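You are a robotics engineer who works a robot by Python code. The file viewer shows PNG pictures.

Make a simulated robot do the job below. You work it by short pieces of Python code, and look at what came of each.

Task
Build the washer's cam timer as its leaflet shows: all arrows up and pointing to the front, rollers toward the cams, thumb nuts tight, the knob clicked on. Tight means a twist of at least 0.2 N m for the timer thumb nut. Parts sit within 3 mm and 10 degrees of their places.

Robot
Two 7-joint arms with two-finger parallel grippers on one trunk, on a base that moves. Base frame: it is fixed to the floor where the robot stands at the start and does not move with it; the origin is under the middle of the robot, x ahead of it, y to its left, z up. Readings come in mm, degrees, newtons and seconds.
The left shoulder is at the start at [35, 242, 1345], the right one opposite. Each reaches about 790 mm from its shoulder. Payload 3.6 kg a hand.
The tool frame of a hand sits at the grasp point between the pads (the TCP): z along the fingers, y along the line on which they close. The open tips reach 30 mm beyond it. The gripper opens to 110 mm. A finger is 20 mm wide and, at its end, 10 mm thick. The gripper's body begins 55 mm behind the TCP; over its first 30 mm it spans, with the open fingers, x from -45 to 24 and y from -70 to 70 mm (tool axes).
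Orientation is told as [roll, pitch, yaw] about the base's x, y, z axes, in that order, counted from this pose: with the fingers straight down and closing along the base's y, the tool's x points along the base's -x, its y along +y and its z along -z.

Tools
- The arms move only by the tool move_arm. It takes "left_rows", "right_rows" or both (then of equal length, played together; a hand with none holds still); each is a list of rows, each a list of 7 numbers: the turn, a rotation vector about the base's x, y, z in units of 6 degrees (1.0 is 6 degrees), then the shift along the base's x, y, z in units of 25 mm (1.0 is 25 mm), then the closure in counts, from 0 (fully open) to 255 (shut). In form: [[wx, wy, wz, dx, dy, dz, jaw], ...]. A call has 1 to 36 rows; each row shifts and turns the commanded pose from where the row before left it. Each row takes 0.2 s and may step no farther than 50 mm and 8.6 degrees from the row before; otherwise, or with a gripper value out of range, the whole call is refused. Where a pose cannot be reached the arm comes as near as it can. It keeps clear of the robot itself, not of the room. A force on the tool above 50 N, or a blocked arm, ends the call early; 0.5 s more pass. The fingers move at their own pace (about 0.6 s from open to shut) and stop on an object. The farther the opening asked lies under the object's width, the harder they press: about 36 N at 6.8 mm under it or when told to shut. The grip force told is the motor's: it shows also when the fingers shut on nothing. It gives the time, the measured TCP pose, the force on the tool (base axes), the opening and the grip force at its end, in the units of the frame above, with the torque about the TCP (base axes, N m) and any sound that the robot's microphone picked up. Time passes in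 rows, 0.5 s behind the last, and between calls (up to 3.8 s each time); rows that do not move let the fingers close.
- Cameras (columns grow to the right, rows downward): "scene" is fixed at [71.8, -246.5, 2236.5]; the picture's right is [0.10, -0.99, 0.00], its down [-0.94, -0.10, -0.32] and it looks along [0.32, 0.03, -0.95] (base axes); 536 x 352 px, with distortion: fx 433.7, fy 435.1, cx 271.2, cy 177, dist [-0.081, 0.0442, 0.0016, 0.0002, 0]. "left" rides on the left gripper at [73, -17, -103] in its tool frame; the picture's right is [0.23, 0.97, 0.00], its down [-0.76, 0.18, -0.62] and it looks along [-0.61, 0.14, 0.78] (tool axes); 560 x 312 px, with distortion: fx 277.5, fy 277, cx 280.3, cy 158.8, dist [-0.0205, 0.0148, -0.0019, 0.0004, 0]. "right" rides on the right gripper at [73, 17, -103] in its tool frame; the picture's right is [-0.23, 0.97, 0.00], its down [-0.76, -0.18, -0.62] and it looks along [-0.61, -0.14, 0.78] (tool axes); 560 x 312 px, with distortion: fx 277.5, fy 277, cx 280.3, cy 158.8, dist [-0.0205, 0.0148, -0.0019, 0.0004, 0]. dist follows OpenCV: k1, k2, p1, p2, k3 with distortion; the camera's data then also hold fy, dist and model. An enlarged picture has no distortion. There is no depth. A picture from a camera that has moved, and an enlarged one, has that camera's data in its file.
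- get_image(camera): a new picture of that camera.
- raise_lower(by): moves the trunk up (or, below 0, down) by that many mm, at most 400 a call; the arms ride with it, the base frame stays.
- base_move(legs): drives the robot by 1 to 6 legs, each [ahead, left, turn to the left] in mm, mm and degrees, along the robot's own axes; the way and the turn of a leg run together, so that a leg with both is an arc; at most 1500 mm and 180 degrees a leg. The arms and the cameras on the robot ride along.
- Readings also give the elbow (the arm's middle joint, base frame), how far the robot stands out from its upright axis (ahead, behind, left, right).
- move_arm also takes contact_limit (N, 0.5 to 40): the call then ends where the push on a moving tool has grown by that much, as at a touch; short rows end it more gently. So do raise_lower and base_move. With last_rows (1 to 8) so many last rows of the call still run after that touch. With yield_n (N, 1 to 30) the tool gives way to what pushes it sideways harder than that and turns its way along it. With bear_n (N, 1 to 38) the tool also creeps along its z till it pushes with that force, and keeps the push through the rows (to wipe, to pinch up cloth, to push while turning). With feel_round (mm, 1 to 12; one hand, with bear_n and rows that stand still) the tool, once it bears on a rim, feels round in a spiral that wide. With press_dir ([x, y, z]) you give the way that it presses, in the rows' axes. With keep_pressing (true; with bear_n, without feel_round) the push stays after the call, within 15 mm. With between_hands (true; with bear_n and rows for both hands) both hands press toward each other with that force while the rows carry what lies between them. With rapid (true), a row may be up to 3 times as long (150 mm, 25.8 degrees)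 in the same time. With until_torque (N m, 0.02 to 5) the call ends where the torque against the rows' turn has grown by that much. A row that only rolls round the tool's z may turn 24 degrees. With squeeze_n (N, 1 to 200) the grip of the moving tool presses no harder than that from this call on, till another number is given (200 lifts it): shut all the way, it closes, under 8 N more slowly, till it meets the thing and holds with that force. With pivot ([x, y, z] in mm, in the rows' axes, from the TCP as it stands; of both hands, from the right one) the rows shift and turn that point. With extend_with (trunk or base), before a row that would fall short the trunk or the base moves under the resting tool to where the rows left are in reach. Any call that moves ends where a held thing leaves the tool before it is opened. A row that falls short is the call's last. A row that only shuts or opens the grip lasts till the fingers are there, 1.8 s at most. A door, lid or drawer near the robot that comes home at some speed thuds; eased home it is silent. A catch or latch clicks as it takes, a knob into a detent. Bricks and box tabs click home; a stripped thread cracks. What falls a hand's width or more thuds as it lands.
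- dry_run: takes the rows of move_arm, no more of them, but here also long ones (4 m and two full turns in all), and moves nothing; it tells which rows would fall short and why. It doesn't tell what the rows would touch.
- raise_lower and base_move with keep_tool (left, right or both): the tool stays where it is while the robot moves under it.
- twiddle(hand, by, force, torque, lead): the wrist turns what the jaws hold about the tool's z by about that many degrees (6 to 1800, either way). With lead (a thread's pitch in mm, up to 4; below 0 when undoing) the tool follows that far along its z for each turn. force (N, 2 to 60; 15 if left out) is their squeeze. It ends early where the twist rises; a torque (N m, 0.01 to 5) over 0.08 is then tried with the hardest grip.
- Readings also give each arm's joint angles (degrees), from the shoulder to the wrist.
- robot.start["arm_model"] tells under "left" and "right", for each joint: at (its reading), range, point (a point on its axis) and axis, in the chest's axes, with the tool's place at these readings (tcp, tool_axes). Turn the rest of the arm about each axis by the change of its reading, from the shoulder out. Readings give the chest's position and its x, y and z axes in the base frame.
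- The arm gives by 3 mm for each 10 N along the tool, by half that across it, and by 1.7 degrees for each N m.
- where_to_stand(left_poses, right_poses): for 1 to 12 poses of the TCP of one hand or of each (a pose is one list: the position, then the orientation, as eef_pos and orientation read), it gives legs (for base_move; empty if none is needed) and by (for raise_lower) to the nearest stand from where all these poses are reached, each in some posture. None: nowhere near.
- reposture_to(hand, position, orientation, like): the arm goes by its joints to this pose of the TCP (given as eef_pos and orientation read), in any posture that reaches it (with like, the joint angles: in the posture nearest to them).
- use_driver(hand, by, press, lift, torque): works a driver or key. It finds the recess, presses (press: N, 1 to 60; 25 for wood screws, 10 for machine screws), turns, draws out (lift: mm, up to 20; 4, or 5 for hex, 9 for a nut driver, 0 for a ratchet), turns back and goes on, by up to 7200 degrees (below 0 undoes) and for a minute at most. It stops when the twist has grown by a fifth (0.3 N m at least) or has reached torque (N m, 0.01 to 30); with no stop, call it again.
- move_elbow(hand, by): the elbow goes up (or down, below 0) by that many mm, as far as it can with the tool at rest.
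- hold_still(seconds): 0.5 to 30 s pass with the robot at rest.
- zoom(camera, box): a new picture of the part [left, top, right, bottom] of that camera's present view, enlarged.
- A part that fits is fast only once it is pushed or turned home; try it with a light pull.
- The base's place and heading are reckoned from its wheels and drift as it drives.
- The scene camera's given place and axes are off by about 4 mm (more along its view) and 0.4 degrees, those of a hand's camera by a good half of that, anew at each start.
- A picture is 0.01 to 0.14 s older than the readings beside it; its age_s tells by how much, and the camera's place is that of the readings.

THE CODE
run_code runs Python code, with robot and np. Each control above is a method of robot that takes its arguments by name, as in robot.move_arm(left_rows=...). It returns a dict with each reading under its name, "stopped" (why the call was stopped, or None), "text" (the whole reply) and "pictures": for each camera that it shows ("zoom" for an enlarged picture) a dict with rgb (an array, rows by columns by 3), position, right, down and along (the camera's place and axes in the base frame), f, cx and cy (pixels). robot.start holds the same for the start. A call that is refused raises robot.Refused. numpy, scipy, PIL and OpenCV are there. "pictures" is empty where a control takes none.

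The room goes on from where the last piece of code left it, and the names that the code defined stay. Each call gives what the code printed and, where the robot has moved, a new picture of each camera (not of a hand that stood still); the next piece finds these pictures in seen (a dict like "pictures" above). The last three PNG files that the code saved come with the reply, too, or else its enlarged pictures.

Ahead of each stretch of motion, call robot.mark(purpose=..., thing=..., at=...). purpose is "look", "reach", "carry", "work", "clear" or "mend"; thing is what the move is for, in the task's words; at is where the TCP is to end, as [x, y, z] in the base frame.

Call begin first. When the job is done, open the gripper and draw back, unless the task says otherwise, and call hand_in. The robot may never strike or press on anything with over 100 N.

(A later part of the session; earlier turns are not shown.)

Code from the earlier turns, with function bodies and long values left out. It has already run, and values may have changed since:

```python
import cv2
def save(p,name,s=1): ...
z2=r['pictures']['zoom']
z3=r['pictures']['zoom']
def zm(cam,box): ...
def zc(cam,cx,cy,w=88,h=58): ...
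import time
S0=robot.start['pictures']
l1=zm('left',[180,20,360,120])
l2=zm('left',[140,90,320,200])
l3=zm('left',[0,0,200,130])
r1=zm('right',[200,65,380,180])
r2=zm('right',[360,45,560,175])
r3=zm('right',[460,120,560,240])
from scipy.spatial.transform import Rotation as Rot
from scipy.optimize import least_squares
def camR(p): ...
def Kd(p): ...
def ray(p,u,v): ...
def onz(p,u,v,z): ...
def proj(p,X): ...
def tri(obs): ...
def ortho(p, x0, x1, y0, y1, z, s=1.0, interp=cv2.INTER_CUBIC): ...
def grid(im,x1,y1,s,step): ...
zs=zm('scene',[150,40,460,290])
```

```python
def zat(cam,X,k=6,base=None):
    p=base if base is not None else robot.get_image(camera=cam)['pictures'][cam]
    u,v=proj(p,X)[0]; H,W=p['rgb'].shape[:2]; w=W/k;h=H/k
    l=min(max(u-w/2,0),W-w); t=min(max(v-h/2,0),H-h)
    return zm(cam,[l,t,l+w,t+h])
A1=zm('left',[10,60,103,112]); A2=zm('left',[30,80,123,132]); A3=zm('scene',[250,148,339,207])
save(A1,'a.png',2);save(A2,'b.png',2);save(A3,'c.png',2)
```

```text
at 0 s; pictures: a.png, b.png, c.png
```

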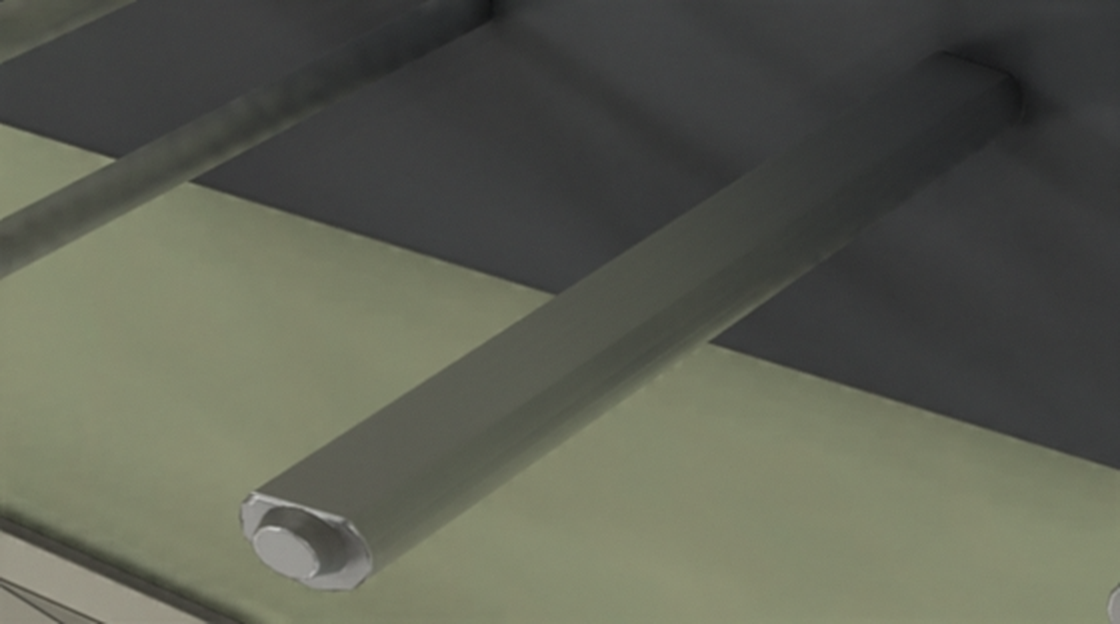

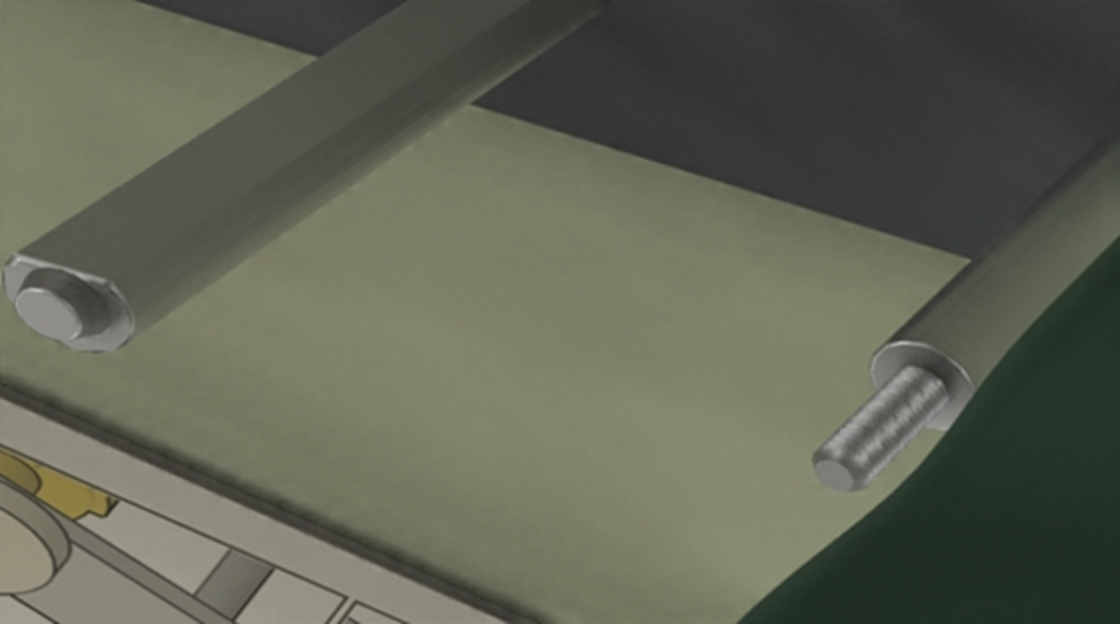

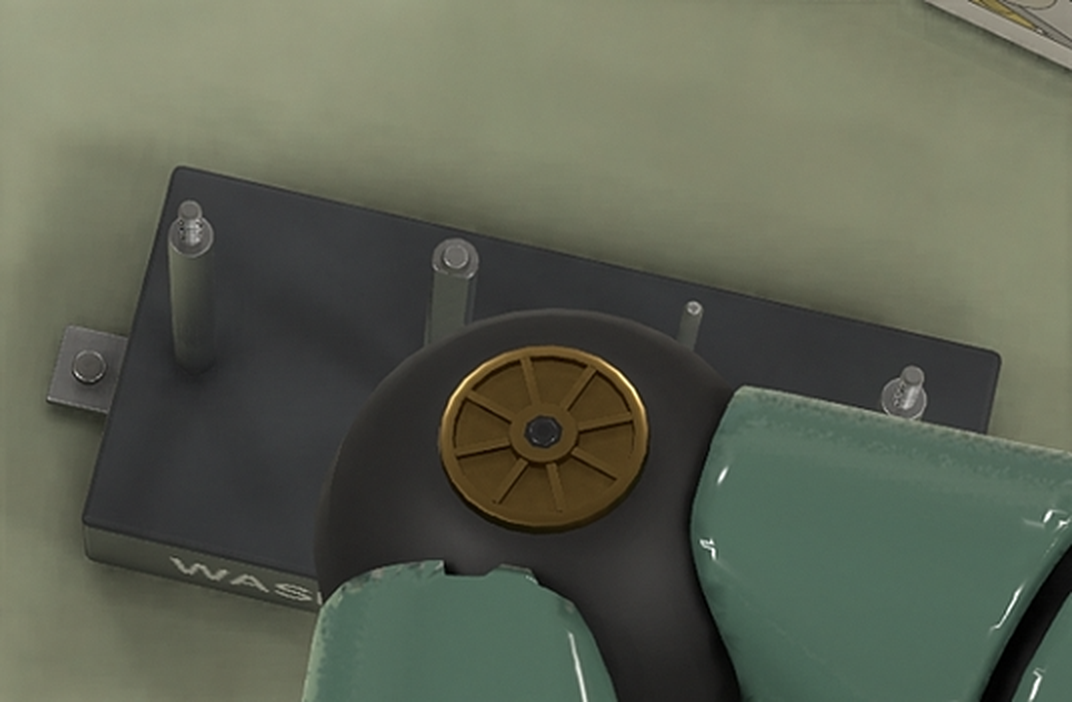

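```python
OBS0=[
('shaft',[('s',A3,455/2,256/2),('l',A1,285/2,552/2),('r',r3,930/2,390/2)]),
('postL',[('s',A3,190/2,211/2),('l',A2,833/2,474/2)]),
('rodB',[('s',A3,694/2,308/2),('l',l3,12/2,413/2)]),
('cFL',[('s',A3,84/2,520/2),('l',l3,751/2,265/2),('r',r2,1016/2,302/2)]),
('cBL',[('s',A3,176/2,166/2),('r',r3,862/2,208/2)]),
('cBR',[('s',A3,1001/2,351/2),('r',r3,181/2,251/2)]),
('blue',[('s',z2,275.5,152.5),('l',l2,413/2,380/2),('r',r3,1047/2,314/2)]),
('yellow',[('s',z2,166,166),('l',l2,828/2,383/2)]),
('roller',[('s',z2,285.5,218),('l',l2,362/2,140/2),('r',r3,1041/2,126/2)]),
('sp1a',[('s',z2,193,129.5),('l',l2,729/2,478/2)]),
('sp1b',[('s',z2,208,131),('l',l2,671/2,464/2)]),
('sp2a',[('s',z2,311,103),('l',l2,312/2,514/2)]),
('sp2b',[('s',z2,326.5,104.5),('l',l2,252/2,499/2)]),
('nutB',[('s',z3,455.5,156),('r',r1,353/2,551/2)]),
('sp3a',[('s',z3,336,114),('r',r1,741/2,559/2)]),
('sp3b',[('s',z3,336,132),('r',r1,728/2,511/2)]),
('white',[('s',z3,187,231),('r',r2,412/2,160/2)]),
('knob',[('s',z3,345,276),('r',r1,611/2,103/2)]),
('sw1a',[('s',z2,247.5,310),('l',l1,255/2,178/2)]),
('sw1b',[('s',z2,263.5,310),('l',l1,162/2,166/2)]),
('sw1r',[('s',z2,255,292),('l',l1,212/2,265/2)]),
('sw2r',[('s',z2,206,292),('l',l1,467/2,302/2)]),
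('sw3r',[('s',z2,192,250),('l',l2,753/2,94/2)]),
('plateC',[('s',z2,278,44),('r',r3,947/2,569/2)]),
]
def adj(p,c):
    q=dict(p); R=Rot.from_rotvec(np.radians(c[3:])).as_matrix()
    q['position']=np.array(p['position'])+c[:3]
    Rc=camR(p)
    q['right'],q['down'],q['along']=(R@Rc.T).T
    return q
names=[n for n,o in OBS0]
X0=np.array([tri([(p,u,v) for c,p,u,v in o])[0] for n,o in OBS0])
ci={'s':0,'l':1,'r':2}
def res(x):
    C=x[:18].reshape(3,6);X=x[18:].reshape(-1,3);r=[]
    for (n,o),P in zip(OBS0,X):
        for c,p,u,v in o: r+=list((proj(adj(p,C[ci[c]]),P)[0]-[u,v])/0.7)
    sg=np.array([[4,4,6,.4,.4,.4],[2,2,2,.25,.25,.25],[2,2,2,.25,.25,.25]])/1.5
    r+=list((C/sg).ravel())
    D=dict(zip(names,X))
    for g in (['sp1a','sp1b','sp2a','sp2b','sp3a','sp3b'],['blue','yellow','white'],['cFL','cBL','cBR'],['roller','sw1r','sw2r','sw3r'],['sw1a','sw1b']):
        zz=np.array([D[k][2] for k in g]); r+=list((zz-zz.mean())/0.1)
    return np.array(r)
s=least_squares(res,np.r_[np.zeros(18),X0.ravel()],loss='soft_l1')
C0=s.x[:18].reshape(3,6);print(C0)
P0=dict(zip(names,s.x[18:].reshape(-1,3)))
for k in P0: print(k,P0[k])
print(np.round(res(s.x)[:110],1))
```

```text
[[-1.53 -0.3   3.54  0.2   0.5  -0.19]
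 [ 1.57 -0.81 -2.39 -0.09 -0.    0.1 ]
 [-0.8   0.94  1.15  0.23  0.03  0.17]]
shaft [ 503.77 -249.84  987.37]
postL [ 513.36 -180.04  976.67]
rodB [ 506.95 -313.23  954.5 ]
cFL [ 462.7  -153.52  853.19]
cBL [ 569.71 -167.82  853.23]
cBR [ 536.7  -404.97  853.21]
blue [664.22 -63.91 835.96]
yellow [630.03  87.08 835.96]
roller [572.1  -89.01 825.17]
sp1a [695.41  60.81 824.13]
sp1b [693.9   37.3  824.13]
sp2a [ 754.13 -102.33  824.13]
sp2b [ 751.88 -126.11  824.13]
nutB [ 494.72 -653.33  828.34]
sp3a [ 534.26 -514.59  824.14]
sp3b [ 510.99 -515.96  824.13]
white [ 374.46 -348.65  835.96]
knob [ 340.74 -528.65  838.74]
sw1a [434.94 -51.97 829.13]
sw1b [437.38 -75.73 829.14]
sw1r [462.1  -61.42 825.17]
sw2r [456.19   7.94 825.17]
sw3r [524.04  37.04 825.17]
plateC [838.47 -46.21 833.15]
[  0.8   0.3   0.2  -0.    0.2   0.3  -0.2  -0.4  -0.   -0.2  -0.   -0.1  -0.   -0.1   0.1  -0.2  -1.9   0.8   1.1  -0.8  -1.   -0.2  -2.1  -0.6  -1.5   0.5
  -1.8   1.2   0.3   1.2   0.3   0.1  -0.    0.5   0.1   0.2   0.1   0.1   1.    1.    0.2   0.2   0.1   0.2  -0.5  -0.8  -0.2  -0.5   1.1   0.5   0.4   0.3
  -0.9  -1.6  -0.3  -0.7   0.1   0.3   0.    0.2   0.1   0.    0.1  -0.   -0.   -0.6  -0.1  -0.4   0.8   0.8   0.6   0.4  -0.4   0.2  -0.2   0.1   1.   -0.5
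   0.3  -0.3  -1.2   0.4  -0.3   0.1   1.2   0.2   0.3   0.1   2.1   0.7   0.4   0.2  -0.9  -0.2  -0.3  -0.1  -0.7 -10.   -0.2  -0.6   0.6  -0.4   0.2  -0.3
  -0.6  -0.1   0.9   0.7   1.9  -0.7]
at 0 s; pictures: none, as the robot has not moved
```

```python
def wts(l=None,r=None):
    kw={}
    if l: kw['left_poses']=l
    if r: kw['right_poses']=r
    o=robot.where_to_stand(**kw); return o['text']
print(wts([[840,-67,850,0,0,-90]]))
print(wts([[760,58,850,0,0,-90]]))
print(wts([[664,-64,860,0,0,-90]]))
L=[[840,-67,850,0,0,-90],[760,58,850,0,0,-90],[800,-212,850,0,0,-90],[440,110,850,0,0,-90],[495,-315,900,0,0,-98],[495,-315,1040,0,0,-98],[504,-250,1040,0,0,-98]]
Rr=[[341,-529,850,0,0,0],[495,-653,850,0,0,0],[374,-349,860,0,0,0],[504,-250,1040,0,0,0],[504,-250,920,0,0,0],[495,-315,920,0,0,82]]
print(wts(L,Rr))
print(wts(L[1:2]+L[3:],Rr))
print(robot.start['text'])
```

```text
legs: [[225.0, -225.0, 0.0], [0.0, 0.0, -15.0]]
by: -200.0
legs: [[225.0, -75.0, 0.0]]
by: -200.0
legs: [[150.0, -150.0, 0.0]]
by: -200.0
legs: None
by: None
legs: [[225.0, -75.0, 0.0], [0.0, 0.0, -15.0]]
by: 0.0
time: 0.0
left_eef_pos: [349.5, 28.9, 1194.6]
left_orientation: [-0.1, 0.0, -0.1]
left_ft_force: [0.2, -0.2, -0.3]
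left_moment: [0.0, -0.01, 0.02]
left_width: 109.9
left_grasp_force: 0.0
left_joint angles: [108.2, 18.7, -98.8, 113.1, 132.0, -97.2, 121.9]
left_elbow: [328.6, 315.2, 1423.1]
right_eef_pos: [235.2, -537.7, 1145.7]
right_orientation: [0.0, -0.1, -0.1]
right_ft_force: [-0.2, -0.2, -0.3]
right_moment: [-0.02, 0.0, 0.01]
right_width: 109.9
right_grasp_force: 0.1
right_joint angles: [80.1, 0.5, 83.4, 118.8, 52.5, 127.2, 17.0]
right_elbow: [342.6, -271.2, 1280.4]
trunk travel left (down, up): [-459.0, 304.0]
robot x, y, heading: [1.0, 1.5, 0.1]
stands out: [412.0, 270.0, 372.0, 607.0]
chest position: [15.1, -0.1, 1346.3]
chest axes: [[0.9991, 0.0, -0.0431], [0.0, 1.0, 0.0001], [0.0431, -0.0001, 0.9991]]
at 0 s; pictures: scene
```

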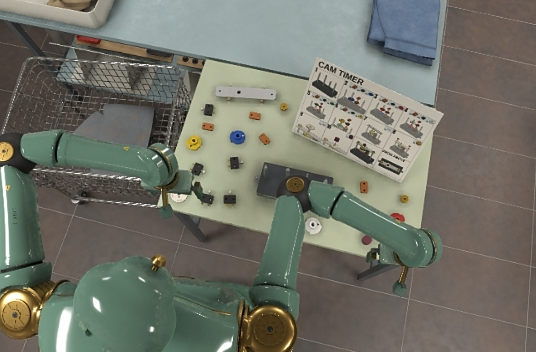

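```python
save(zm('scene',[0,130,340,352]),'a.png',2)
save(zm('left',[200,0,560,200]),'b.png',2)
save(zm('right',[130,0,560,240]),'c.png',2)
```

```text
at 0 s; pictures: a.png, b.png, c.png
```

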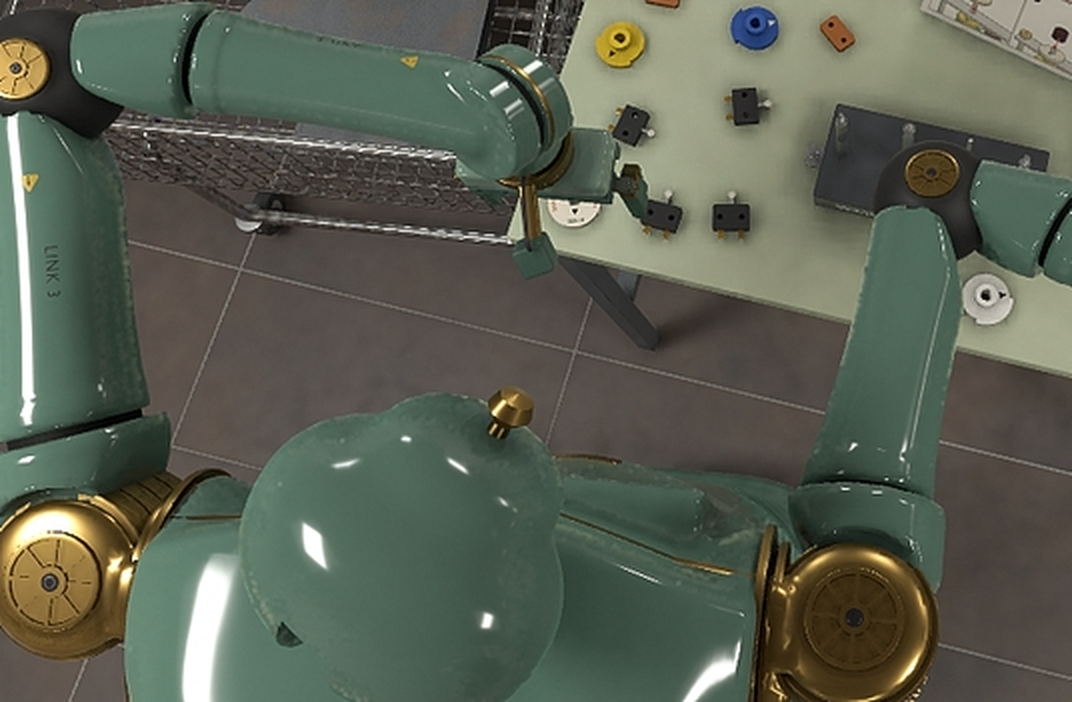

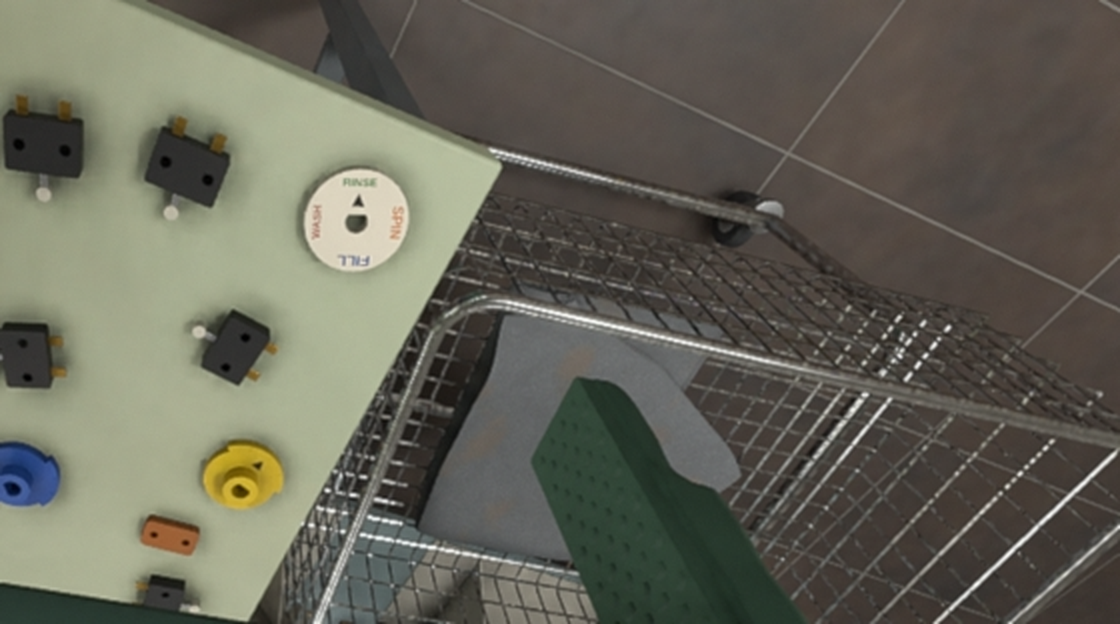

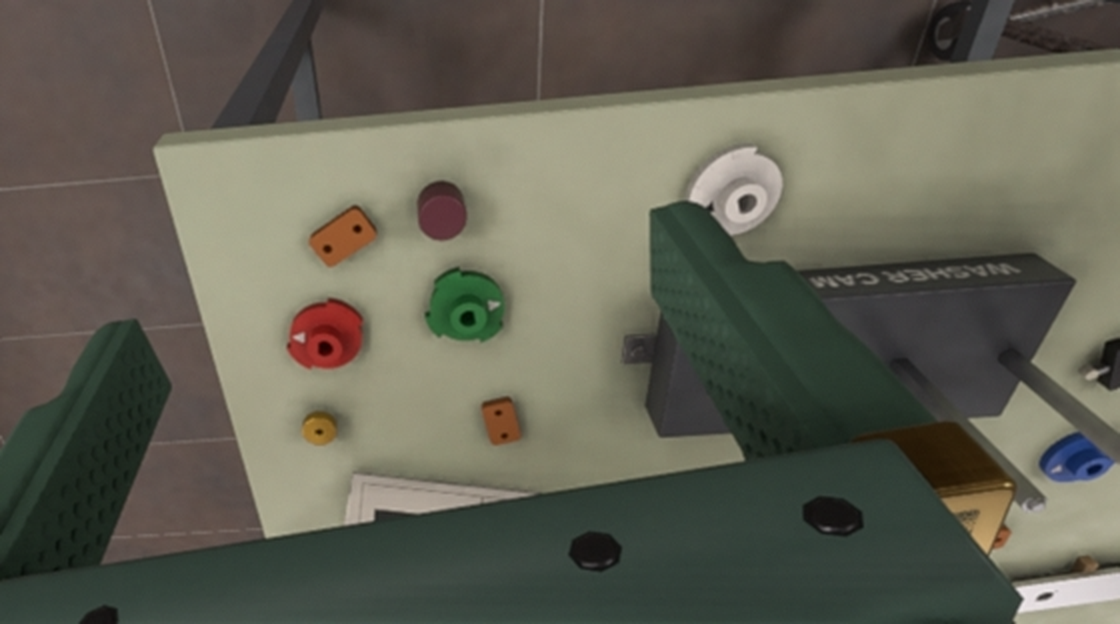

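```python
sc=adj(S0['scene'],C0[0])
zb1=zm('scene',[0,130,340,352]); zb1c=adj(zb1,C0[0])
print('left leg foot',onz(zb1c,655/2,346/2,0))
print('table corner FL',onz(zb1c,505/2,243/2,818))
rr=adj(zm('right',[130,0,560,240]),C0[2])
print('table corner FR',onz(rr,155/2,152/2,818),'edge',onz(rr,1110/2,66/2,818))
zc3=adj(zc('scene',410,262,90,75),C0[0])
print('right leg foot',onz(zc3,50/2,490/2,0))
for z in (1350,1250,1100,900,818): print('chest front',z,onz(zb1c,590/2,456/2,z))
for z in (100,250,400,800,1200): print('base front',z,onz(zb1c,760/2,474/2,z))
save(zm('scene',[150,255,290,347]),'a.png',2)
```

```text
left leg foot [413.44 142.18   0.  ]
table corner FL [384.73 181.11 818.  ]
table corner FR [ 270.7  -689.48  818.  ] edge [ 346.59 -149.4   818.  ]
right leg foot [ 304.   -658.21    0.  ]
chest front 1350 [ 130.81  -60.32 1350.  ]
chest front 1250 [ 137.62  -39.37 1250.  ]
chest front 1100 [ 147.82   -7.94 1100.  ]
chest front 900 [161.43  33.96 900.  ]
chest front 818 [167.01  51.15 818.  ]
base front 100 [214.61 -68.46 100.  ]
base front 250 [204.5  -80.96 250.  ]
base front 400 [194.38 -93.46 400.  ]
base front 800 [ 167.4 -126.8  800. ]
base front 1200 [ 140.42 -160.13 1200.  ]
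at 0 s; pictures: a.png
```

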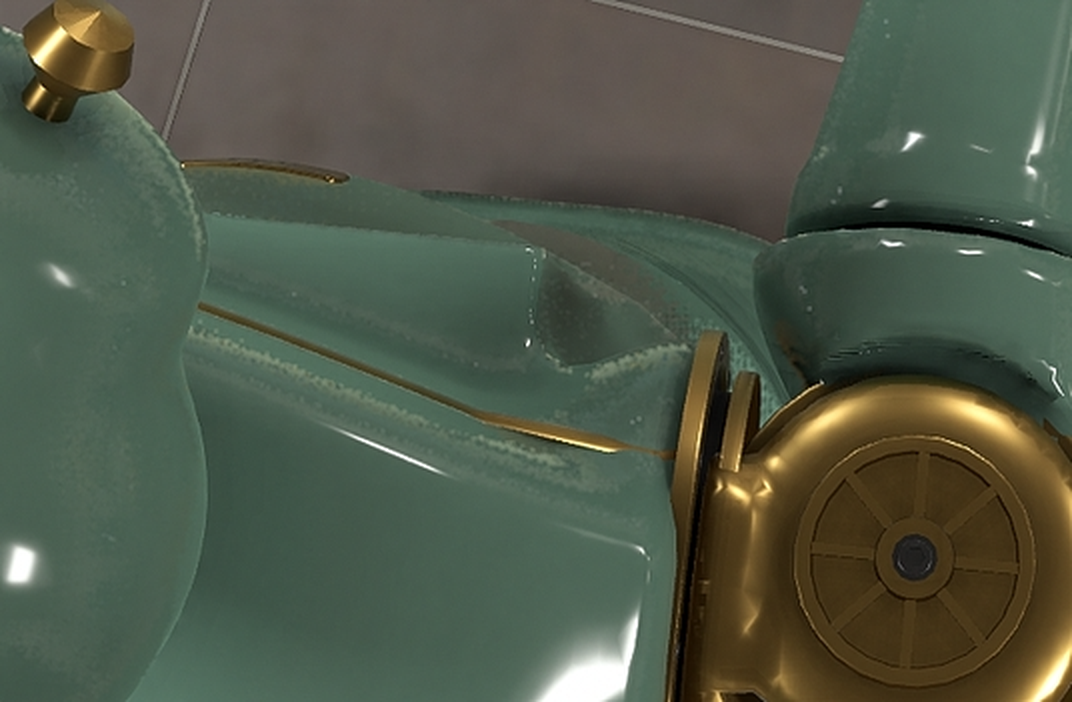

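```python
AM=robot.start['arm_model']
R0=np.diag([-1.,1,-1])
def ori2R(o): return Rot.from_euler('xyz',o,degrees=True).as_matrix()@R0
def R2ori(R): return Rot.from_matrix(R@R0).as_euler('xyz',degrees=True)
def fk(h,q,allp=False):
    m=AM[h];R=np.eye(3);t=np.zeros(3);pts=[]
    for i in range(7):
        a=np.array(m['axis'][i]);a=a/np.linalg.norm(a);p=np.array(m['point'][i])
        pts.append(R@p+t)
        Ri=Rot.from_rotvec(a*np.radians(q[i]-m['at'][i])).as_matrix()
        t=R@(p-Ri@p)+t;R=R@Ri
    T=R@np.array(m['tcp'])+t;RT=R@np.array(m['tool_axes']).T
    return (T,RT,np.array(pts)) if allp else (T,RT)
def chest(r): return np.array(r['chest position'],float),np.array(r['chest axes'],float).T
def ik(h,pos,Rw,ch,q0,w=0.02):
    cp,cR=ch;pt=cR.T@(np.array(pos)-cp);Rt=cR.T@Rw;rg=np.array(AM[h]['range'])
    q0=np.clip(q0,rg[:,0]+3.1,rg[:,1]-3.1)
    def f(q):
        T,R=fk(h,q);return np.r_[T-pt,Rot.from_matrix(R@Rt.T).as_rotvec()*300,w*(q-q0)]
    s=least_squares(f,q0,bounds=(rg[:,0]+3,rg[:,1]-3));return s.x,np.linalg.norm(s.fun[:6])
ch0=chest(robot.start)
for h in ('left','right'):
    T,R,p=fk(h,AM[h]['at'],True);print(ch0[0]+ch0[1]@T,R2ori(ch0[1]@R));print(p)
    print(fk(h,np.zeros(7),True))
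for dx in (0,):
    d=robot.dry_run(left_rows=[[0,0,-15,10,0,-13.6,0]]);print(d['text'])
    d=robot.dry_run(left_rows=[[0,0,-15,12,0,-13.6,0]]);print(d['text'])
    d=robot.dry_run(left_rows=[[0,0,-15,14,4,-13.6,0]]);print(d['text'])
    d=robot.dry_run(left_rows=[[0,0,-15,17,4,-13.6,0]]);print(d['text'])
```

```text
[ 346.21   28.41 1195.39] [ 0.02 -0.01  0.03]
[[ 19.4 173.9   0.2]
 [ 19.4 241.9   0.2]
 [103.6 271.9  28. ]
 [310.2 314.7  91.4]
 [335.4 221.7  84.3]
 [329.1  28.4  53.4]
 [331.5  28.4  -1.6]]
(array([  19.81,  241.74, -789.81]), array([[-1.,  0.,  0.],
       [ 0.,  1., -0.],
       [-0., -0., -1.]]), array([[  19.4 ,  173.9 ,    0.2 ],
       [  19.41,  241.9 ,    0.19],
       [  19.48,  241.84,  -93.42],
       [  48.76,  241.76, -311.77],
       [  19.61,  241.76, -403.88],
       [  19.75,  241.68, -599.74],
       [  19.78,  241.69, -654.79]]))
[ 233.43 -536.88 1147.25] [-0.02  0.    0.01]
[[  19.4 -173.5    0.3]
 [  19.4 -241.5    0.3]
 [ 111.6 -242.3  -15.8]
 [ 327.1 -273.1  -49.8]
 [ 309.6 -367.1  -35.6]
 [ 218.5 -536.7    0.4]
 [ 220.9 -536.7  -54.6]]
(array([  19.68, -241.63, -789.67]), array([[-1., -0.,  0.],
       [-0.,  1., -0.],
       [-0., -0., -1.]]), array([[  19.4 , -173.5 ,    0.3 ],
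       [  19.39, -241.5 ,    0.31],
       [  19.37, -241.52,  -93.29],
       [  48.64, -241.5 , -311.67],
       [  19.49, -241.51, -403.83],
       [  19.59, -241.54, -599.69],
       [  19.64, -241.54, -654.74]]))
left hand would fall short: row 1 (row 1: the arm is stretched; short by 82.0 mm and 17.0 degrees; the last pose is in reach with the trunk moved by -250.0 mm; with extend_with the robot looks for a place from which the rows are in reach)
left hand would fall short: row 1 (row 1: the arm is stretched; short by 129.0 mm and 26.0 degrees; the last pose is in reach with the trunk moved by -350.0 mm; with extend_with the robot looks for a place from which the rows are in reach)
left hand would fall short: row 1 (row 1: the arm is stretched; short by 155.0 mm and 28.0 degrees; the last pose is in reach with the trunk moved by -250.0 mm; with extend_with the robot looks for a place from which the rows are in reach)
left hand would fall short: row 1 (row 1: the arm is stretched; short by 229.0 mm and 37.0 degrees; no clear posture reaches the last pose from here; it does with the base 100.0 mm ahead and 0.0 to the left and the trunk moved by -300.0; with extend_with the robot looks for a place from which the rows are in reach)
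at 0 s; pictures: scene
```

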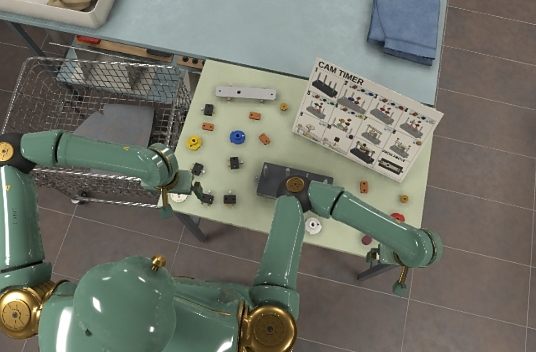

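```python
import re
for z in (850,1040):
  for x in range(540,861,20):
    d=robot.dry_run(left_rows=[[0,0,-15,(x-349.5)/25,(242-28.9)/25,(z-1194.6)/25,0]])['text']
    print(z,x,re.sub(r'with extend.*','',d)[30:230])
```

```text
850 540 
850 560 
850 580 w 1 (row 1: the arm is stretched; short by 24.0 mm and 5.0 degrees; the last pose is in reach with the trunk moved by -100.0 mm; 
850 600 w 1 (row 1: the arm is stretched; short by 46.0 mm and 8.0 degrees; the last pose is in reach with the trunk moved by -150.0 mm; 
850 620 w 1 (row 1: the arm is stretched; short by 67.0 mm and 12.0 degrees; the last pose is in reach with the trunk moved by -200.0 mm; 
850 640 w 1 (row 1: the arm is stretched; short by 90.0 mm and 16.0 degrees; the last pose is in reach with the trunk moved by -200.0 mm; 
850 660 w 1 (row 1: the arm is stretched; short by 110.0 mm and 19.0 degrees; the last pose is in reach with the trunk moved by -250.0 mm; 
850 680 w 1 (row 1: the arm is stretched; short by 131.0 mm and 22.0 degrees; the last pose is in reach with the trunk moved by -300.0 mm; 
850 700 w 1 (row 1: the arm is stretched; short by 151.0 mm and 26.0 degrees; the last pose is in reach with the trunk moved by -350.0 mm; 
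850 720 w 1 (row 1: the arm is stretched; short by 171.0 mm and 28.0 degrees; the last pose is in reach with the trunk moved by -400.0 mm; 
850 740 w 1 (row 1: the arm is stretched; short by 192.0 mm and 31.0 degrees; the last pose is in reach with the trunk moved by -350.0 mm; 
850 760 w 1 (row 1: the arm is stretched; short by 212.0 mm and 33.0 degrees; the last pose is in reach with the trunk moved by -400.0 mm; 
850 780 w 1 (row 1: the arm is stretched; short by 232.0 mm and 35.0 degrees; the last pose is in reach with the trunk moved by -450.0 mm; 
850 800 w 1 (row 1: the arm is stretched; short by 252.0 mm and 38.0 degrees; no clear posture reaches the last pose from here; it does with the base 200.0 mm ahead and 0.0 to the left and the trunk moved by 
850 820 w 1 (row 1: the arm is stretched; short by 273.0 mm and 40.0 degrees; no clear posture reaches the last pose from here; it does with the base 200.0 mm ahead and 0.0 to the left and the trunk moved by 
850 840 w 1 (row 1: the arm is stretched; short by 292.0 mm and 42.0 degrees; no clear posture reaches the last pose from here; it does with the base 200.0 mm ahead and 0.0 to the left and the trunk moved by 
850 860 w 1 (row 1: the arm is stretched; short by 313.0 mm and 44.0 degrees; no clear posture reaches the last pose from here; it does with the base 200.0 mm ahead and 0.0 to the left and the trunk moved by 
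1040 540 
1040 560 
1040 580 
1040 600 
1040 620 
1040 640 w 1 (row 1: the arm is stretched; short by 12.0 mm and 3.0 degrees; the last pose is in reach with the trunk moved by -50.0 mm; 
1040 660 w 1 (row 1: the arm is stretched; short by 37.0 mm and 8.0 degrees; the last pose is in reach with the trunk moved by -100.0 mm; 
1040 680 w 1 (row 1: the arm is stretched; short by 60.0 mm and 12.0 degrees; the last pose is in reach with the trunk moved by -200.0 mm; 
1040 700 w 1 (row 1: the arm is stretched; short by 84.0 mm and 17.0 degrees; the last pose is in reach with the trunk moved by -300.0 mm; 
1040 720 w 1 (row 1: the arm is stretched; short by 106.0 mm and 21.0 degrees; no clear posture reaches the last pose from here; it does with the base 100.0 mm ahead and 0.0 to the left and the trunk moved by 
1040 740 w 1 (row 1: the arm is stretched; short by 128.0 mm and 24.0 degrees; no clear posture reaches the last pose from here; it does with the base 100.0 mm ahead and 0.0 to the left and the trunk moved by 
1040 760 w 1 (row 1: the arm is stretched; short by 150.0 mm and 28.0 degrees; no clear posture reaches the last pose from here; it does with the base 200.0 mm ahead and 0.0 to the left; 
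1040 780 w 1 (row 1: the arm is stretched; short by 172.0 mm and 31.0 degrees; no clear posture reaches the last pose from here; it does with the base 200.0 mm ahead and 0.0 to the left; 
1040 800 w 1 (row 1: the arm is stretched; short by 194.0 mm and 34.0 degrees; no clear posture reaches the last pose from here; it does with the base 200.0 mm ahead and 0.0 to the left and the trunk moved by 
1040 820 w 1 (row 1: the arm is stretched; short by 214.0 mm and 36.0 degrees; no clear posture reaches the last pose from here; it does with the base 200.0 mm ahead and 0.0 to the left and the trunk moved by 
1040 840 w 1 (row 1: the arm is stretched; short by 236.0 mm and 38.0 degrees; no clear posture reaches the last pose from here; it does with the base 200.0 mm ahead and 0.0 to the left and the trunk moved by 
1040 860 w 1 (row 1: the arm is stretched; short by 258.0 mm and 41.0 degrees; no clear posture reaches the last pose from here; it does with the base 300.0 mm ahead and 0.0 to the left;
at 0 s; pictures: scene
```

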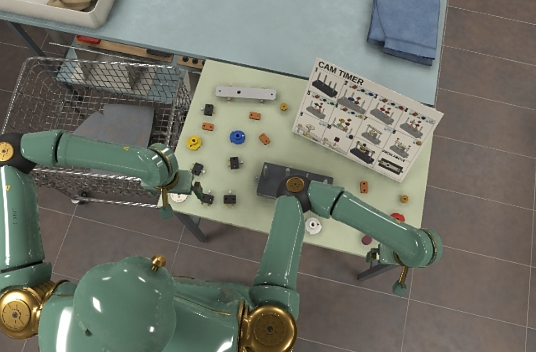

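```python
zl=adj(zm('scene',[285,50,450,185]),C0[0])
BL=onz(zl,70,213,825);BR=onz(zl,350,343,825);e=(BR-BL)/np.linalg.norm(BR-BL)
for uv,B in (((135,22),BL),((465,166),BR)):
    o,r=ray(zl,*uv);t=((B-o)@e)/(r@e);print(B,o+t*r)
# part table from the start pictures
z2c=adj(z2,C0[0]);z3c=adj(z3,C0[0]);r1c=adj(r1,C0[2]);l1c=adj(l1,C0[1]);l2c=adj(l2,C0[1])
def az(a,b): return round(float(np.degrees(np.arctan2(b[1]-a[1],b[0]-a[0]))),1)
def two(p,a,b,z,s=1):
    A=onz(p,a[0]/s,a[1]/s,z);B=onz(p,b[0]/s,b[1]/s,z);return (A+B)/2,az(A,B),round(np.linalg.norm(A-B),1)
print('swA',two(l1c,(162,166),(255,178),829,2))
print('swB',two(l1c,(456,201),(541,237),829,2))
print('swC',two(l2c,(837,105),(801,160),829,2))
print('swD',two(l2c,(432,116),(441,178),829,2))
print('swE',two(z2c,(204,81),(203,96),829))
print('sp1',two(l2c,(671,464),(729,478),824,2))
print('sp2',two(l2c,(252,499),(312,514),824,2))
print('sp3',two(r1c,(728,511),(741,559),824,2))
print('sp4',two(r1c,(433,126),(371,169),824,2))
print('sp5',two(z2c,(337,155),(347,167),824))
for n,p,h,a in (('blue',l2c,(413,380),(372,368)),('yellow',l2c,(828,383),(862,337)),('red',r1c,(365,377),(313,354)),('green',r1c,(664,315),(719,287))):
    H=onz(p,h[0]/2,h[1]/2,836);A=onz(p,a[0]/2,a[1]/2,826);print(n,H,az(H,A),np.linalg.norm((A-H)[:2]))
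print('dial',onz(l1c,838/2,320/2,824))
print('plate',two(z2c,(230,40),(359,49),833),'nutA',onz(z2c,391,79,828))
# right arm natural posture for its first pose
chx=(np.array([120+35,-228-4.6,1096]),Rot.from_euler('z',-7.5,degrees=True).as_matrix()@Rot.from_euler('y',8,degrees=True).as_matrix())
qn=np.array([95,40,-90,100,100,-95,60.])
for h,pos,yaw in (('right',[523,-515,1030],93),('right',[523,-515,850],93),('right',[495,-315,1000],82),('right',[420,-630,860],83),('right',[504,-250,1030],-8),('right',[374,-349,860],92),('left',[664,-64,860],50),('left',[504,-250,1030],-53),('left',[495,-315,900],-98),('left',[436,-64,850],-175),('left',[572,-63,850],95)):
    q,e=ik(h,pos,ori2R([0,0,yaw]),chx,qn);print(h,pos,yaw,q.round(),round(e,1),(chx[0]+chx[1]@fk(h,q,True)[2][3]).round())
```

```text
[ 705.45 -251.6   825.  ] [ 848.69 -307.9  1080.66]
[ 553.02 -639.4   825.  ] [ 679.88 -689.27 1105.6 ]
swA (array([436.17, -63.87, 829.  ]), 96.0, np.float64(24.1))
swB (array([430.69,  12.43, 829.  ]), 80.2, np.float64(24.1))
swC (array([531.48,  61.35, 829.  ]), -17.3, np.float64(24.3))
swD (array([566.68, -63.57, 829.  ]), 11.2, np.float64(23.9))
swE (array([758.13,  53.42, 829.  ]), -175.3, np.float64(24.0))
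sp1 (array([694.86,  49.03, 824.  ]), 85.1, np.float64(24.0))
sp2 (array([ 753.32, -114.16,  824.  ]), 83.1, np.float64(24.2))
sp3 (array([ 522.72, -515.39,  824.  ]), 3.9, np.float64(24.0))
sp4 (array([ 347.02, -594.05,  824.  ]), -67.2, np.float64(24.1))
sp5 (array([ 666.61, -157.33,  824.  ]), -136.6, np.float64(23.3))
blue [664.16 -64.06 836.  ] -70.2 18.209287334258594
yellow [629.94  87.02 836.  ] 151.0 18.878219875528462
red [ 417.42 -625.48  836.  ] -111.2 18.15905337075674
green [ 416.24 -525.37  836.  ] 90.7 18.903621381720196
dial [437.91 109.79 824.  ]
plate (array([839.49, -69.63, 833.  ]), -89.0, np.float64(189.5)) nutA [ 799.81 -215.08  828.  ]
right [523, -515, 1030] 93 [ 111.   49.  -83.  107.  150. -130.    7.] 0.0 [ 331. -719. 1147.]
right [523, -515, 850] 93 [  87.   51.  -86.  112.  116. -107.   -7.] 0.0 [ 325. -726. 1054.]
right [495, -315, 1000] 82 [ 111.   21.  -86.  108.  142. -115.   37.] 0.0 [ 423. -594. 1164.]
right [420, -630, 860] 83 [  90.   81.  -91.  127.  115. -101.  -13.] 0.0 [ 178. -786. 1083.]
right [504, -250, 1030] -8 [ 127.    8.  -99.   96.  149. -100.  116.] 0.0 [ 414. -524. 1242.]
right [374, -349, 860] 92 [  95.   29.  -98.  139.  114. -104.   44.] 0.0 [ 411. -635. 1075.]
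left [664, -64, 860] 50 [ 102.   41. -105.   90.  122.  -94.  134.] 0.0 [ 481.  153. 1106.]
left [504, -250, 1030] -53 [ 121.   19.  -93.  105.  147. -108.   75.] 0.0 [ 493.   39. 1213.]
left [495, -315, 900] -98 [  98.    7.  -90.  100.  125. -109.   37.] 0.0 [ 517.  -26. 1091.]
left [436, -64, 850] -175 [  88.   57.  -93.  141.  112. -106.  -49.] 8.6 [ 429.  221. 1059.]
left [572, -63, 850] 95 [ 130.   35. -144.  109.  128.  -60.  169.] 24.1 [ 462.  139. 1213.]
at 0 s; pictures: 076_zoom.png
```

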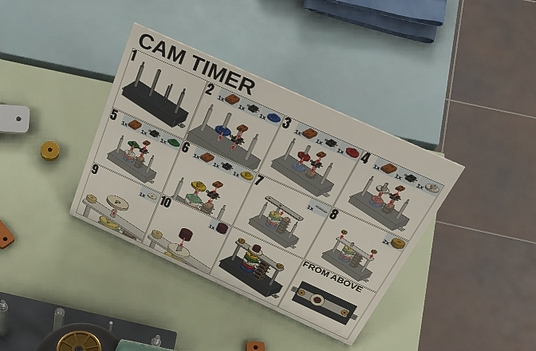

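```python
for x in (800,850,900,950,1000,1100):
    print(x,wts([[x,0,850,0,0,-90]]).replace('\n',' '))
```

```text
800 legs: [[225.0, -75.0, 0.0], [0.0, 0.0, -15.0]] by: -200.0
850 legs: [[225.0, -75.0, 0.0], [0.0, 0.0, -30.0]] by: -200.0
900 legs: [[225.0, -150.0, 0.0], [0.0, 0.0, -30.0]] by: -200.0
950 legs: [[225.0, -75.0, 0.0], [0.0, 0.0, -60.0]] by: -200.0
1000 legs: [[225.0, -75.0, 0.0], [0.0, 0.0, -60.0]] by: -200.0
1100 legs: None by: None
at 0 s; pictures: scene
```

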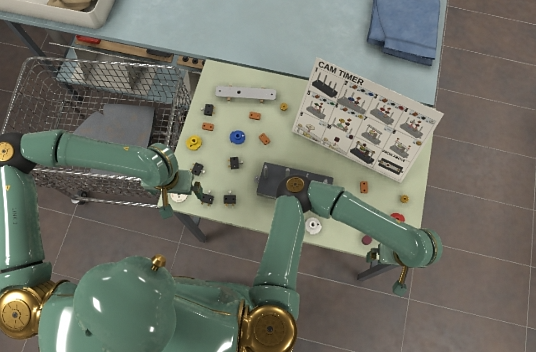

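```python
q,e=ik('right',[432,-233,1150],ori2R([0,0,100]),ch0,np.array([100,40,-90,105,125,-110,10.]));print(q.round(),e,(ch0[0]+ch0[1]@fk('right',q,True)[2][3]).round())
robot.mark(purpose='reach',thing='spacer',at=[432,-233,1150])
r=robot.reposture_to(hand='right',position=[432,-233,1150],orientation=[0,0,100],like=[float(a) for a in q.round(1)])
print(r['text'])
```

```text
[  91.   50.  -90.  109.  124. -109.   -7.] 0.0029229848789599847 [ 256. -463. 1342.]
time: 7.1
left_eef_pos: [349.5, 28.4, 1194.7]
left_orientation: [-0.1, 0.0, -0.1]
left_ft_force: [-0.1, 0.0, -0.3]
left_moment: [0.01, -0.01, -0.01]
left_width: 109.9
left_grasp_force: 0.1
left_joint angles: [108.0, 18.6, -98.9, 113.0, 131.8, -97.1, 121.8]
left_elbow: [331.3, 314.0, 1427.2]
right_eef_pos: [432.2, -234.4, 1148.8]
right_orientation: [0.0, 0.2, 100.1]
right_ft_force: [-0.3, 0.2, 0.2]
right_moment: [0.0, 0.01, -0.03]
right_width: 109.9
right_grasp_force: 0.1
right_joint angles: [90.5, 50.2, -89.0, 108.8, 124.1, -109.7, -6.3]
right_elbow: [258.0, -460.9, 1338.4]
trunk travel left (down, up): [-459.0, 304.0]
robot x, y, heading: [1.0, 1.5, 0.1]
stands out: [503.0, 270.0, 371.0, 528.0]
chest position: [14.9, 0.0, 1347.3]
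chest axes: [[0.9991, 0.0, -0.0425], [0.0, 1.0, 0.0002], [0.0425, -0.0002, 0.9991]]
at 7 s; pictures: scene, right
```

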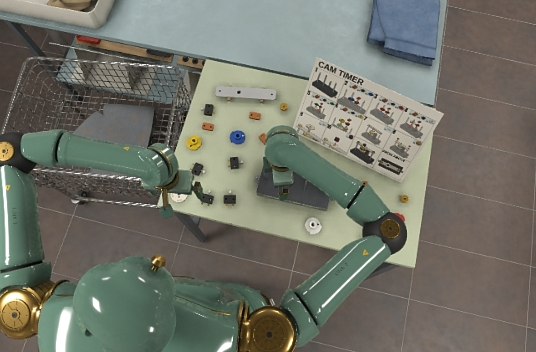

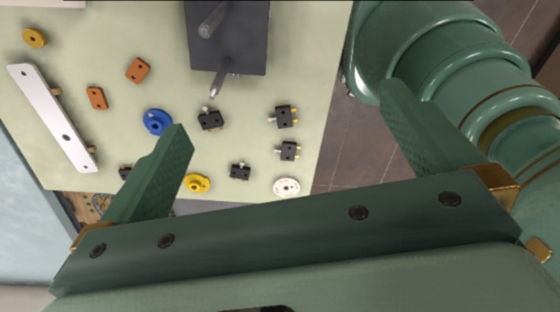

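```python
from scipy import ndimage as ndi
def samp(p,P):
    uv=proj(p,P.reshape(-1,3))
    im=p.get('_f')
    if im is None: im=cv2.GaussianBlur(p['rgb'].astype(np.float32),(0,0),0.8)
    out=np.stack([ndi.map_coordinates(im[:,:,c],[uv[:,1],uv[:,0]],order=1,mode='constant',cval=np.nan) for c in range(3)],-1)
    return out.reshape(P.shape[:-1]+(3,))
def circ(p,X,r,search=4.0,band=0.7,Rp=np.eye(3),sign=0,arc=None):
    # circle of radius r in the plane through X (axes Rp); returns centre, radius, rms, share of inliers, contrast
    X=np.array(X,float);p=dict(p);p['_f']=np.sqrt(cv2.GaussianBlur(p['rgb'].astype(np.float32),(0,0),0.8)+8)*16
    th=np.linspace(0,2*np.pi,60,endpoint=False)
    if arc is not None: th=np.radians(np.linspace(arc[0],arc[1],60))
    D=np.stack([np.cos(th),np.sin(th),0*th],1)@Rp.T
    def edge(a,b):
        d=a-b
        g=np.linalg.norm(d,axis=-1) if sign==0 else np.maximum(sign*d.sum(-1)/1.7,0)
        return np.nan_to_num(g)
    if search>0:
        g=np.arange(-search,search+.01,0.3);G=np.stack(list(np.meshgrid(g,g))+[np.zeros((len(g),len(g)))],-1).reshape(-1,3)@Rp.T
        C=X+G
        sc_=np.sqrt(edge(samp(p,C[:,None]+D[None,::2]*(r+.45)),samp(p,C[:,None]+D[None,::2]*(r-.45)))).mean(1)
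        X=C[np.argmax(sc_)]
    for it in range(2):
        rs=r+np.arange(-band,band+.001,0.04)
        Pp=X+D[:,None]*rs[None,:,None]
        g=edge(samp(p,Pp+D[:,None]*.12),samp(p,Pp-D[:,None]*.12))
        k=g.argmax(1);gm=g.max(1)
        w=np.clip(g-0.7*gm[:,None],0,None);re=(w*rs).sum(1)/(w.sum(1)+1e-9)
        ok=(k>0)&(k<len(rs)-1)&(gm>1.5)
        if ok.sum()<12: return X,r,9,0,0
        A=np.stack([np.cos(th),np.sin(th),np.ones_like(th)],1)
        s=least_squares(lambda x:(A[ok]@x-re[ok]),[0,0,r],loss='cauchy',f_scale=0.07).x
        X=X+Rp@np.array([s[0],s[1],0]);r=s[2];e=(A@s-re)
    inl=ok&(np.abs(e)<0.18)
    return X,r,float(np.sqrt(np.mean(e[inl]**2))) if inl.any() else 9,inl.mean(),float(np.median(gm))
def patch(p,X,half=12,s=8):
    return ortho(p,X[0]-half,X[0]+half,X[1]-half,X[1]+half,X[2],s)
def dirv(a): return np.array([np.cos(np.radians(a)),np.sin(np.radians(a)),0])
F={}
for n,c,a,z in (('swA',(436.2,-63.9),96,829.1),('swB',(430.7,12.4),80.2,829.1),('swC',(531.5,61.4),-17.3,829.1),('swD',(566.7,-63.6),11.2,829.1),('swE',(758.1,53.4),4.7,829.1),
   ('sp1',(694.9,49),85.1,824.1),('sp2',(753.3,-114.2),83.1,824.1),('sp3',(522.7,-515.4),3.9,824.1),('sp4',(347,-594),-67.2,824.1),('sp5',(666.6,-157.3),43.4,824.1)):
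    for k,sg in (('a',1),('b',-1)): F[n+k]=[np.array([c[0],c[1],z])+sg*12*dirv(a),2.9,1]
for n,c in (('blue',(664.2,-64)),('yellow',(630,87)),('red',(417.4,-625.5)),('green',(416.2,-525.4)),('white',(374.5,-348.7))): F[n]=[np.array([c[0],c[1],836.]),12,0]
F['dial']=[np.array([437.9,109.8,824.]),28,0]
F['nutA']=[np.array([799.8,-215,828.]),2.8,1];F['nutB']=[np.array([494.7,-653.3,828.]),2.8,1]
F['knob']=[np.array([340.7,-528.7,838.]),14,0]
F['shaft']=[P0['shaft'].copy(),2.9,0];F['postL']=[P0['postL'].copy(),2.1,0]
F['rodB']=[P0['rodB'].copy(),1.5,0]
F['rodF']=[P0['rodB']-24*dirv(-7.9),1.5,0]
F['postR']=[P0['postL']-190*dirv(82.1),2.1,0]
F['plL']=[np.array([838,25.1,833.]),3.5,1];F['plR']=[np.array([841,-164.4,833.]),3.5,1];F['plC']=[np.array([838.9,-45.5,833.]),6.5,1]
def poseof(r,h): return np.array(r[h+'_eef_pos'],float),ori2R(r[h+'_orientation'])
def rd(): 
    return robot.get_image(camera='left')
HE={'left':np.zeros(6),'right':np.zeros(6)}
def cor(p,h,he=None):
    # mount correction given in the camera's own axes
    he=HE[h] if he is None else he
    Rc=camR(p);q=dict(p);q['position']=np.array(p['position'])+Rc.T@he[:3]
    q['right'],q['down'],q['along']=Rot.from_rotvec(np.radians(he[3:])).as_matrix().T@Rc
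    return q
for h,k in (('left',1),('right',2)):
    Rc=camR(S0[h]);HE[h]=np.r_[Rc@C0[k][:3],Rc@C0[k][3:]]
VIEWS=[]
def survey(h,names=None,search=3.0,frame=1,T=None):
    g=robot.get_image(camera=h);b=g['pictures'][h];bc=cor(b,h);out={};tiles=[]
    for n in (names or F):
        X,rad,sg=F[n]
        if T is not None: X=T(X)
        if (X-bc['position'])@bc['along']<50: continue
        u,v=proj(bc,X)[0]
        if not(6<u<554 and 5<v<225): continue
        d=(X-bc['position'])@bc['along'];k=min(6,312/(2.6*(rad+search)*277/d))
        zz=zat(h,X,k,bc);zc_=cor(zz,h)
        Xc,r_,rms,inl,con=circ(zc_,X,rad,search,sign=sg)
        half=max(8,rad*1.4);s=60/half
        t=patch(zc_,Xc,half,s)[:120,:120].copy();t=np.pad(t,((0,120-t.shape[0]),(0,120-t.shape[1]),(0,0)))
        for a in range(0,360,30): cv2.circle(t,(int(round(60-r_*s*np.sin(np.radians(a)))),int(round(60-r_*s*np.cos(np.radians(a))))),1,(255,0,255),-1)
        cv2.putText(t,'%s %.2f'%(n,inl),(2,11),0,0.42,(255,255,0) if inl>.6 else (255,0,0),1);tiles.append(t)
        out[n]=dict(p=zz,uv=proj(zc_,Xc)[0],X=Xc,r=r_,inl=inl,rms=rms)
    while len(tiles)%9 or not tiles: tiles.append(np.zeros((120,120,3),np.uint8))
    M=np.vstack([np.hstack(tiles[i:i+9]) for i in range(0,len(tiles),9)])
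    return dict(h=h,obs=out,frame=frame,base=b),M
t0=time.time()
vL0,M1=survey('left',frame=0);vR0,M2=survey('right',frame=0)
save(np.vstack([M1,M2]),'a.png');print(time.time()-t0)
for v in (vL0,vR0):
    for n,o in v['obs'].items(): print(v['h'],n,(o['X']-F[n][0])[:2],round(o['r'],2),round(o['inl'],2),round(o['rms'],2))
save(zm('right',[165,0,285,110]),'b.png',2)
```

```text
22.9997501373291
left swAa [-0.1   0.04] 3.0 1.0 0.05
left swAb [-0.32  0.14] 3.0 1.0 0.04
left swBa [-0.2  -0.12] 3.01 1.0 0.06
left swBb [-0.08 -0.02] 3.01 1.0 0.05
left swCa [-0.19  0.02] 2.9 1.0 0.06
left swCb [-0.16  0.05] 2.91 1.0 0.04
left swDa [-0.29  0.04] 2.91 1.0 0.06
left swDb [-0.3   0.28] 3.07 0.7 0.08
left swEa [ 3.  -2.7] 2.9 0 9
left swEb [1.41 2.6 ] 2.78 0.95 0.09
left sp1a [ 0.12 -0.1 ] 2.87 1.0 0.05
left sp1b [-0.36 -0.1 ] 2.89 1.0 0.05
left sp2a [-0.35  0.01] 2.89 1.0 0.05
left sp2b [-0.17 -0.03] 2.89 1.0 0.05
left sp5a [ 0.18 -0.25] 2.91 1.0 0.04
left sp5b [1.02 0.45] 2.6 0.33 0.08
left blue [ 0.06 -0.16] 12.03 0.83 0.05
left yellow [0.35 0.22] 12.0 0.9 0.04
left dial [0.28 0.05] 29.01 1.0 0.04
left nutA [1.5 3. ] 2.8 0 9
left shaft [-0.12  0.11] 3.02 0.9 0.07
left postL [-3.15  3.2 ] 1.82 0.45 0.08
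left plL [-2.4  1.5] 3.5 0 9
left plR [ 0.6 -3. ] 3.5 0 9
left plC [-1.22  2.58] 8.07 0.15 0.07
right swAa [-4.76  0.9 ] 2.91 0.67 0.09
right swAb [-4.23  0.74] 2.39 0.28 0.07
right swBa [-4.56  0.78] 2.71 0.32 0.07
right swBb [-4.57  0.83] 2.66 0.52 0.05
right swCa [-5.02  0.78] 2.63 0.62 0.03
right swCb [-3.   0.9] 2.9 0 9
right swDa [-0.16 -3.71] 3.21 0.2 0.07
right swDb [-5.01  1.21] 2.57 0.48 0.08
right swEa [-3.66 -2.83] 5.82 0.2 0.08
right swEb [-2.23  0.46] 6.89 0.2 0.08
right sp1a [0.86 3.4 ] 2.81 0.22 0.09
right sp1b [ 0.91 -1.64] 5.34 0 9
right sp2a [-0.56  3.5 ] 5.4 0.3 0.09
right sp2b [-1.06 -2.45] 5.36 0.25 0.04
right sp5a [ 1.49 -1.86] 4.37 0.37 0.05
right sp5b [-2.72  2.9 ] 2.9 0.13 0.06
right blue [-0.82 -1.22] 11.89 0.25 0.07
right yellow [ 0.68 -3.21] 11.93 0.18 0.09
right dial [-1.35  0.3 ] 27.95 0.2 0.08
right nutA [-0.58 -0.07] 5.0 0.27 0.07
right shaft [-3.7   2.09] 3.46 0.32 0.07
right postL [-0.51  3.11] 2.45 0.22 0.1
right plL [-0.9  0.6] 3.5 0 9
right plR [-1.5 -0.9] 3.5 0 9
right plC [-3.  -0.6] 6.5 0 9
at 7 s; pictures: a.png, b.png
```

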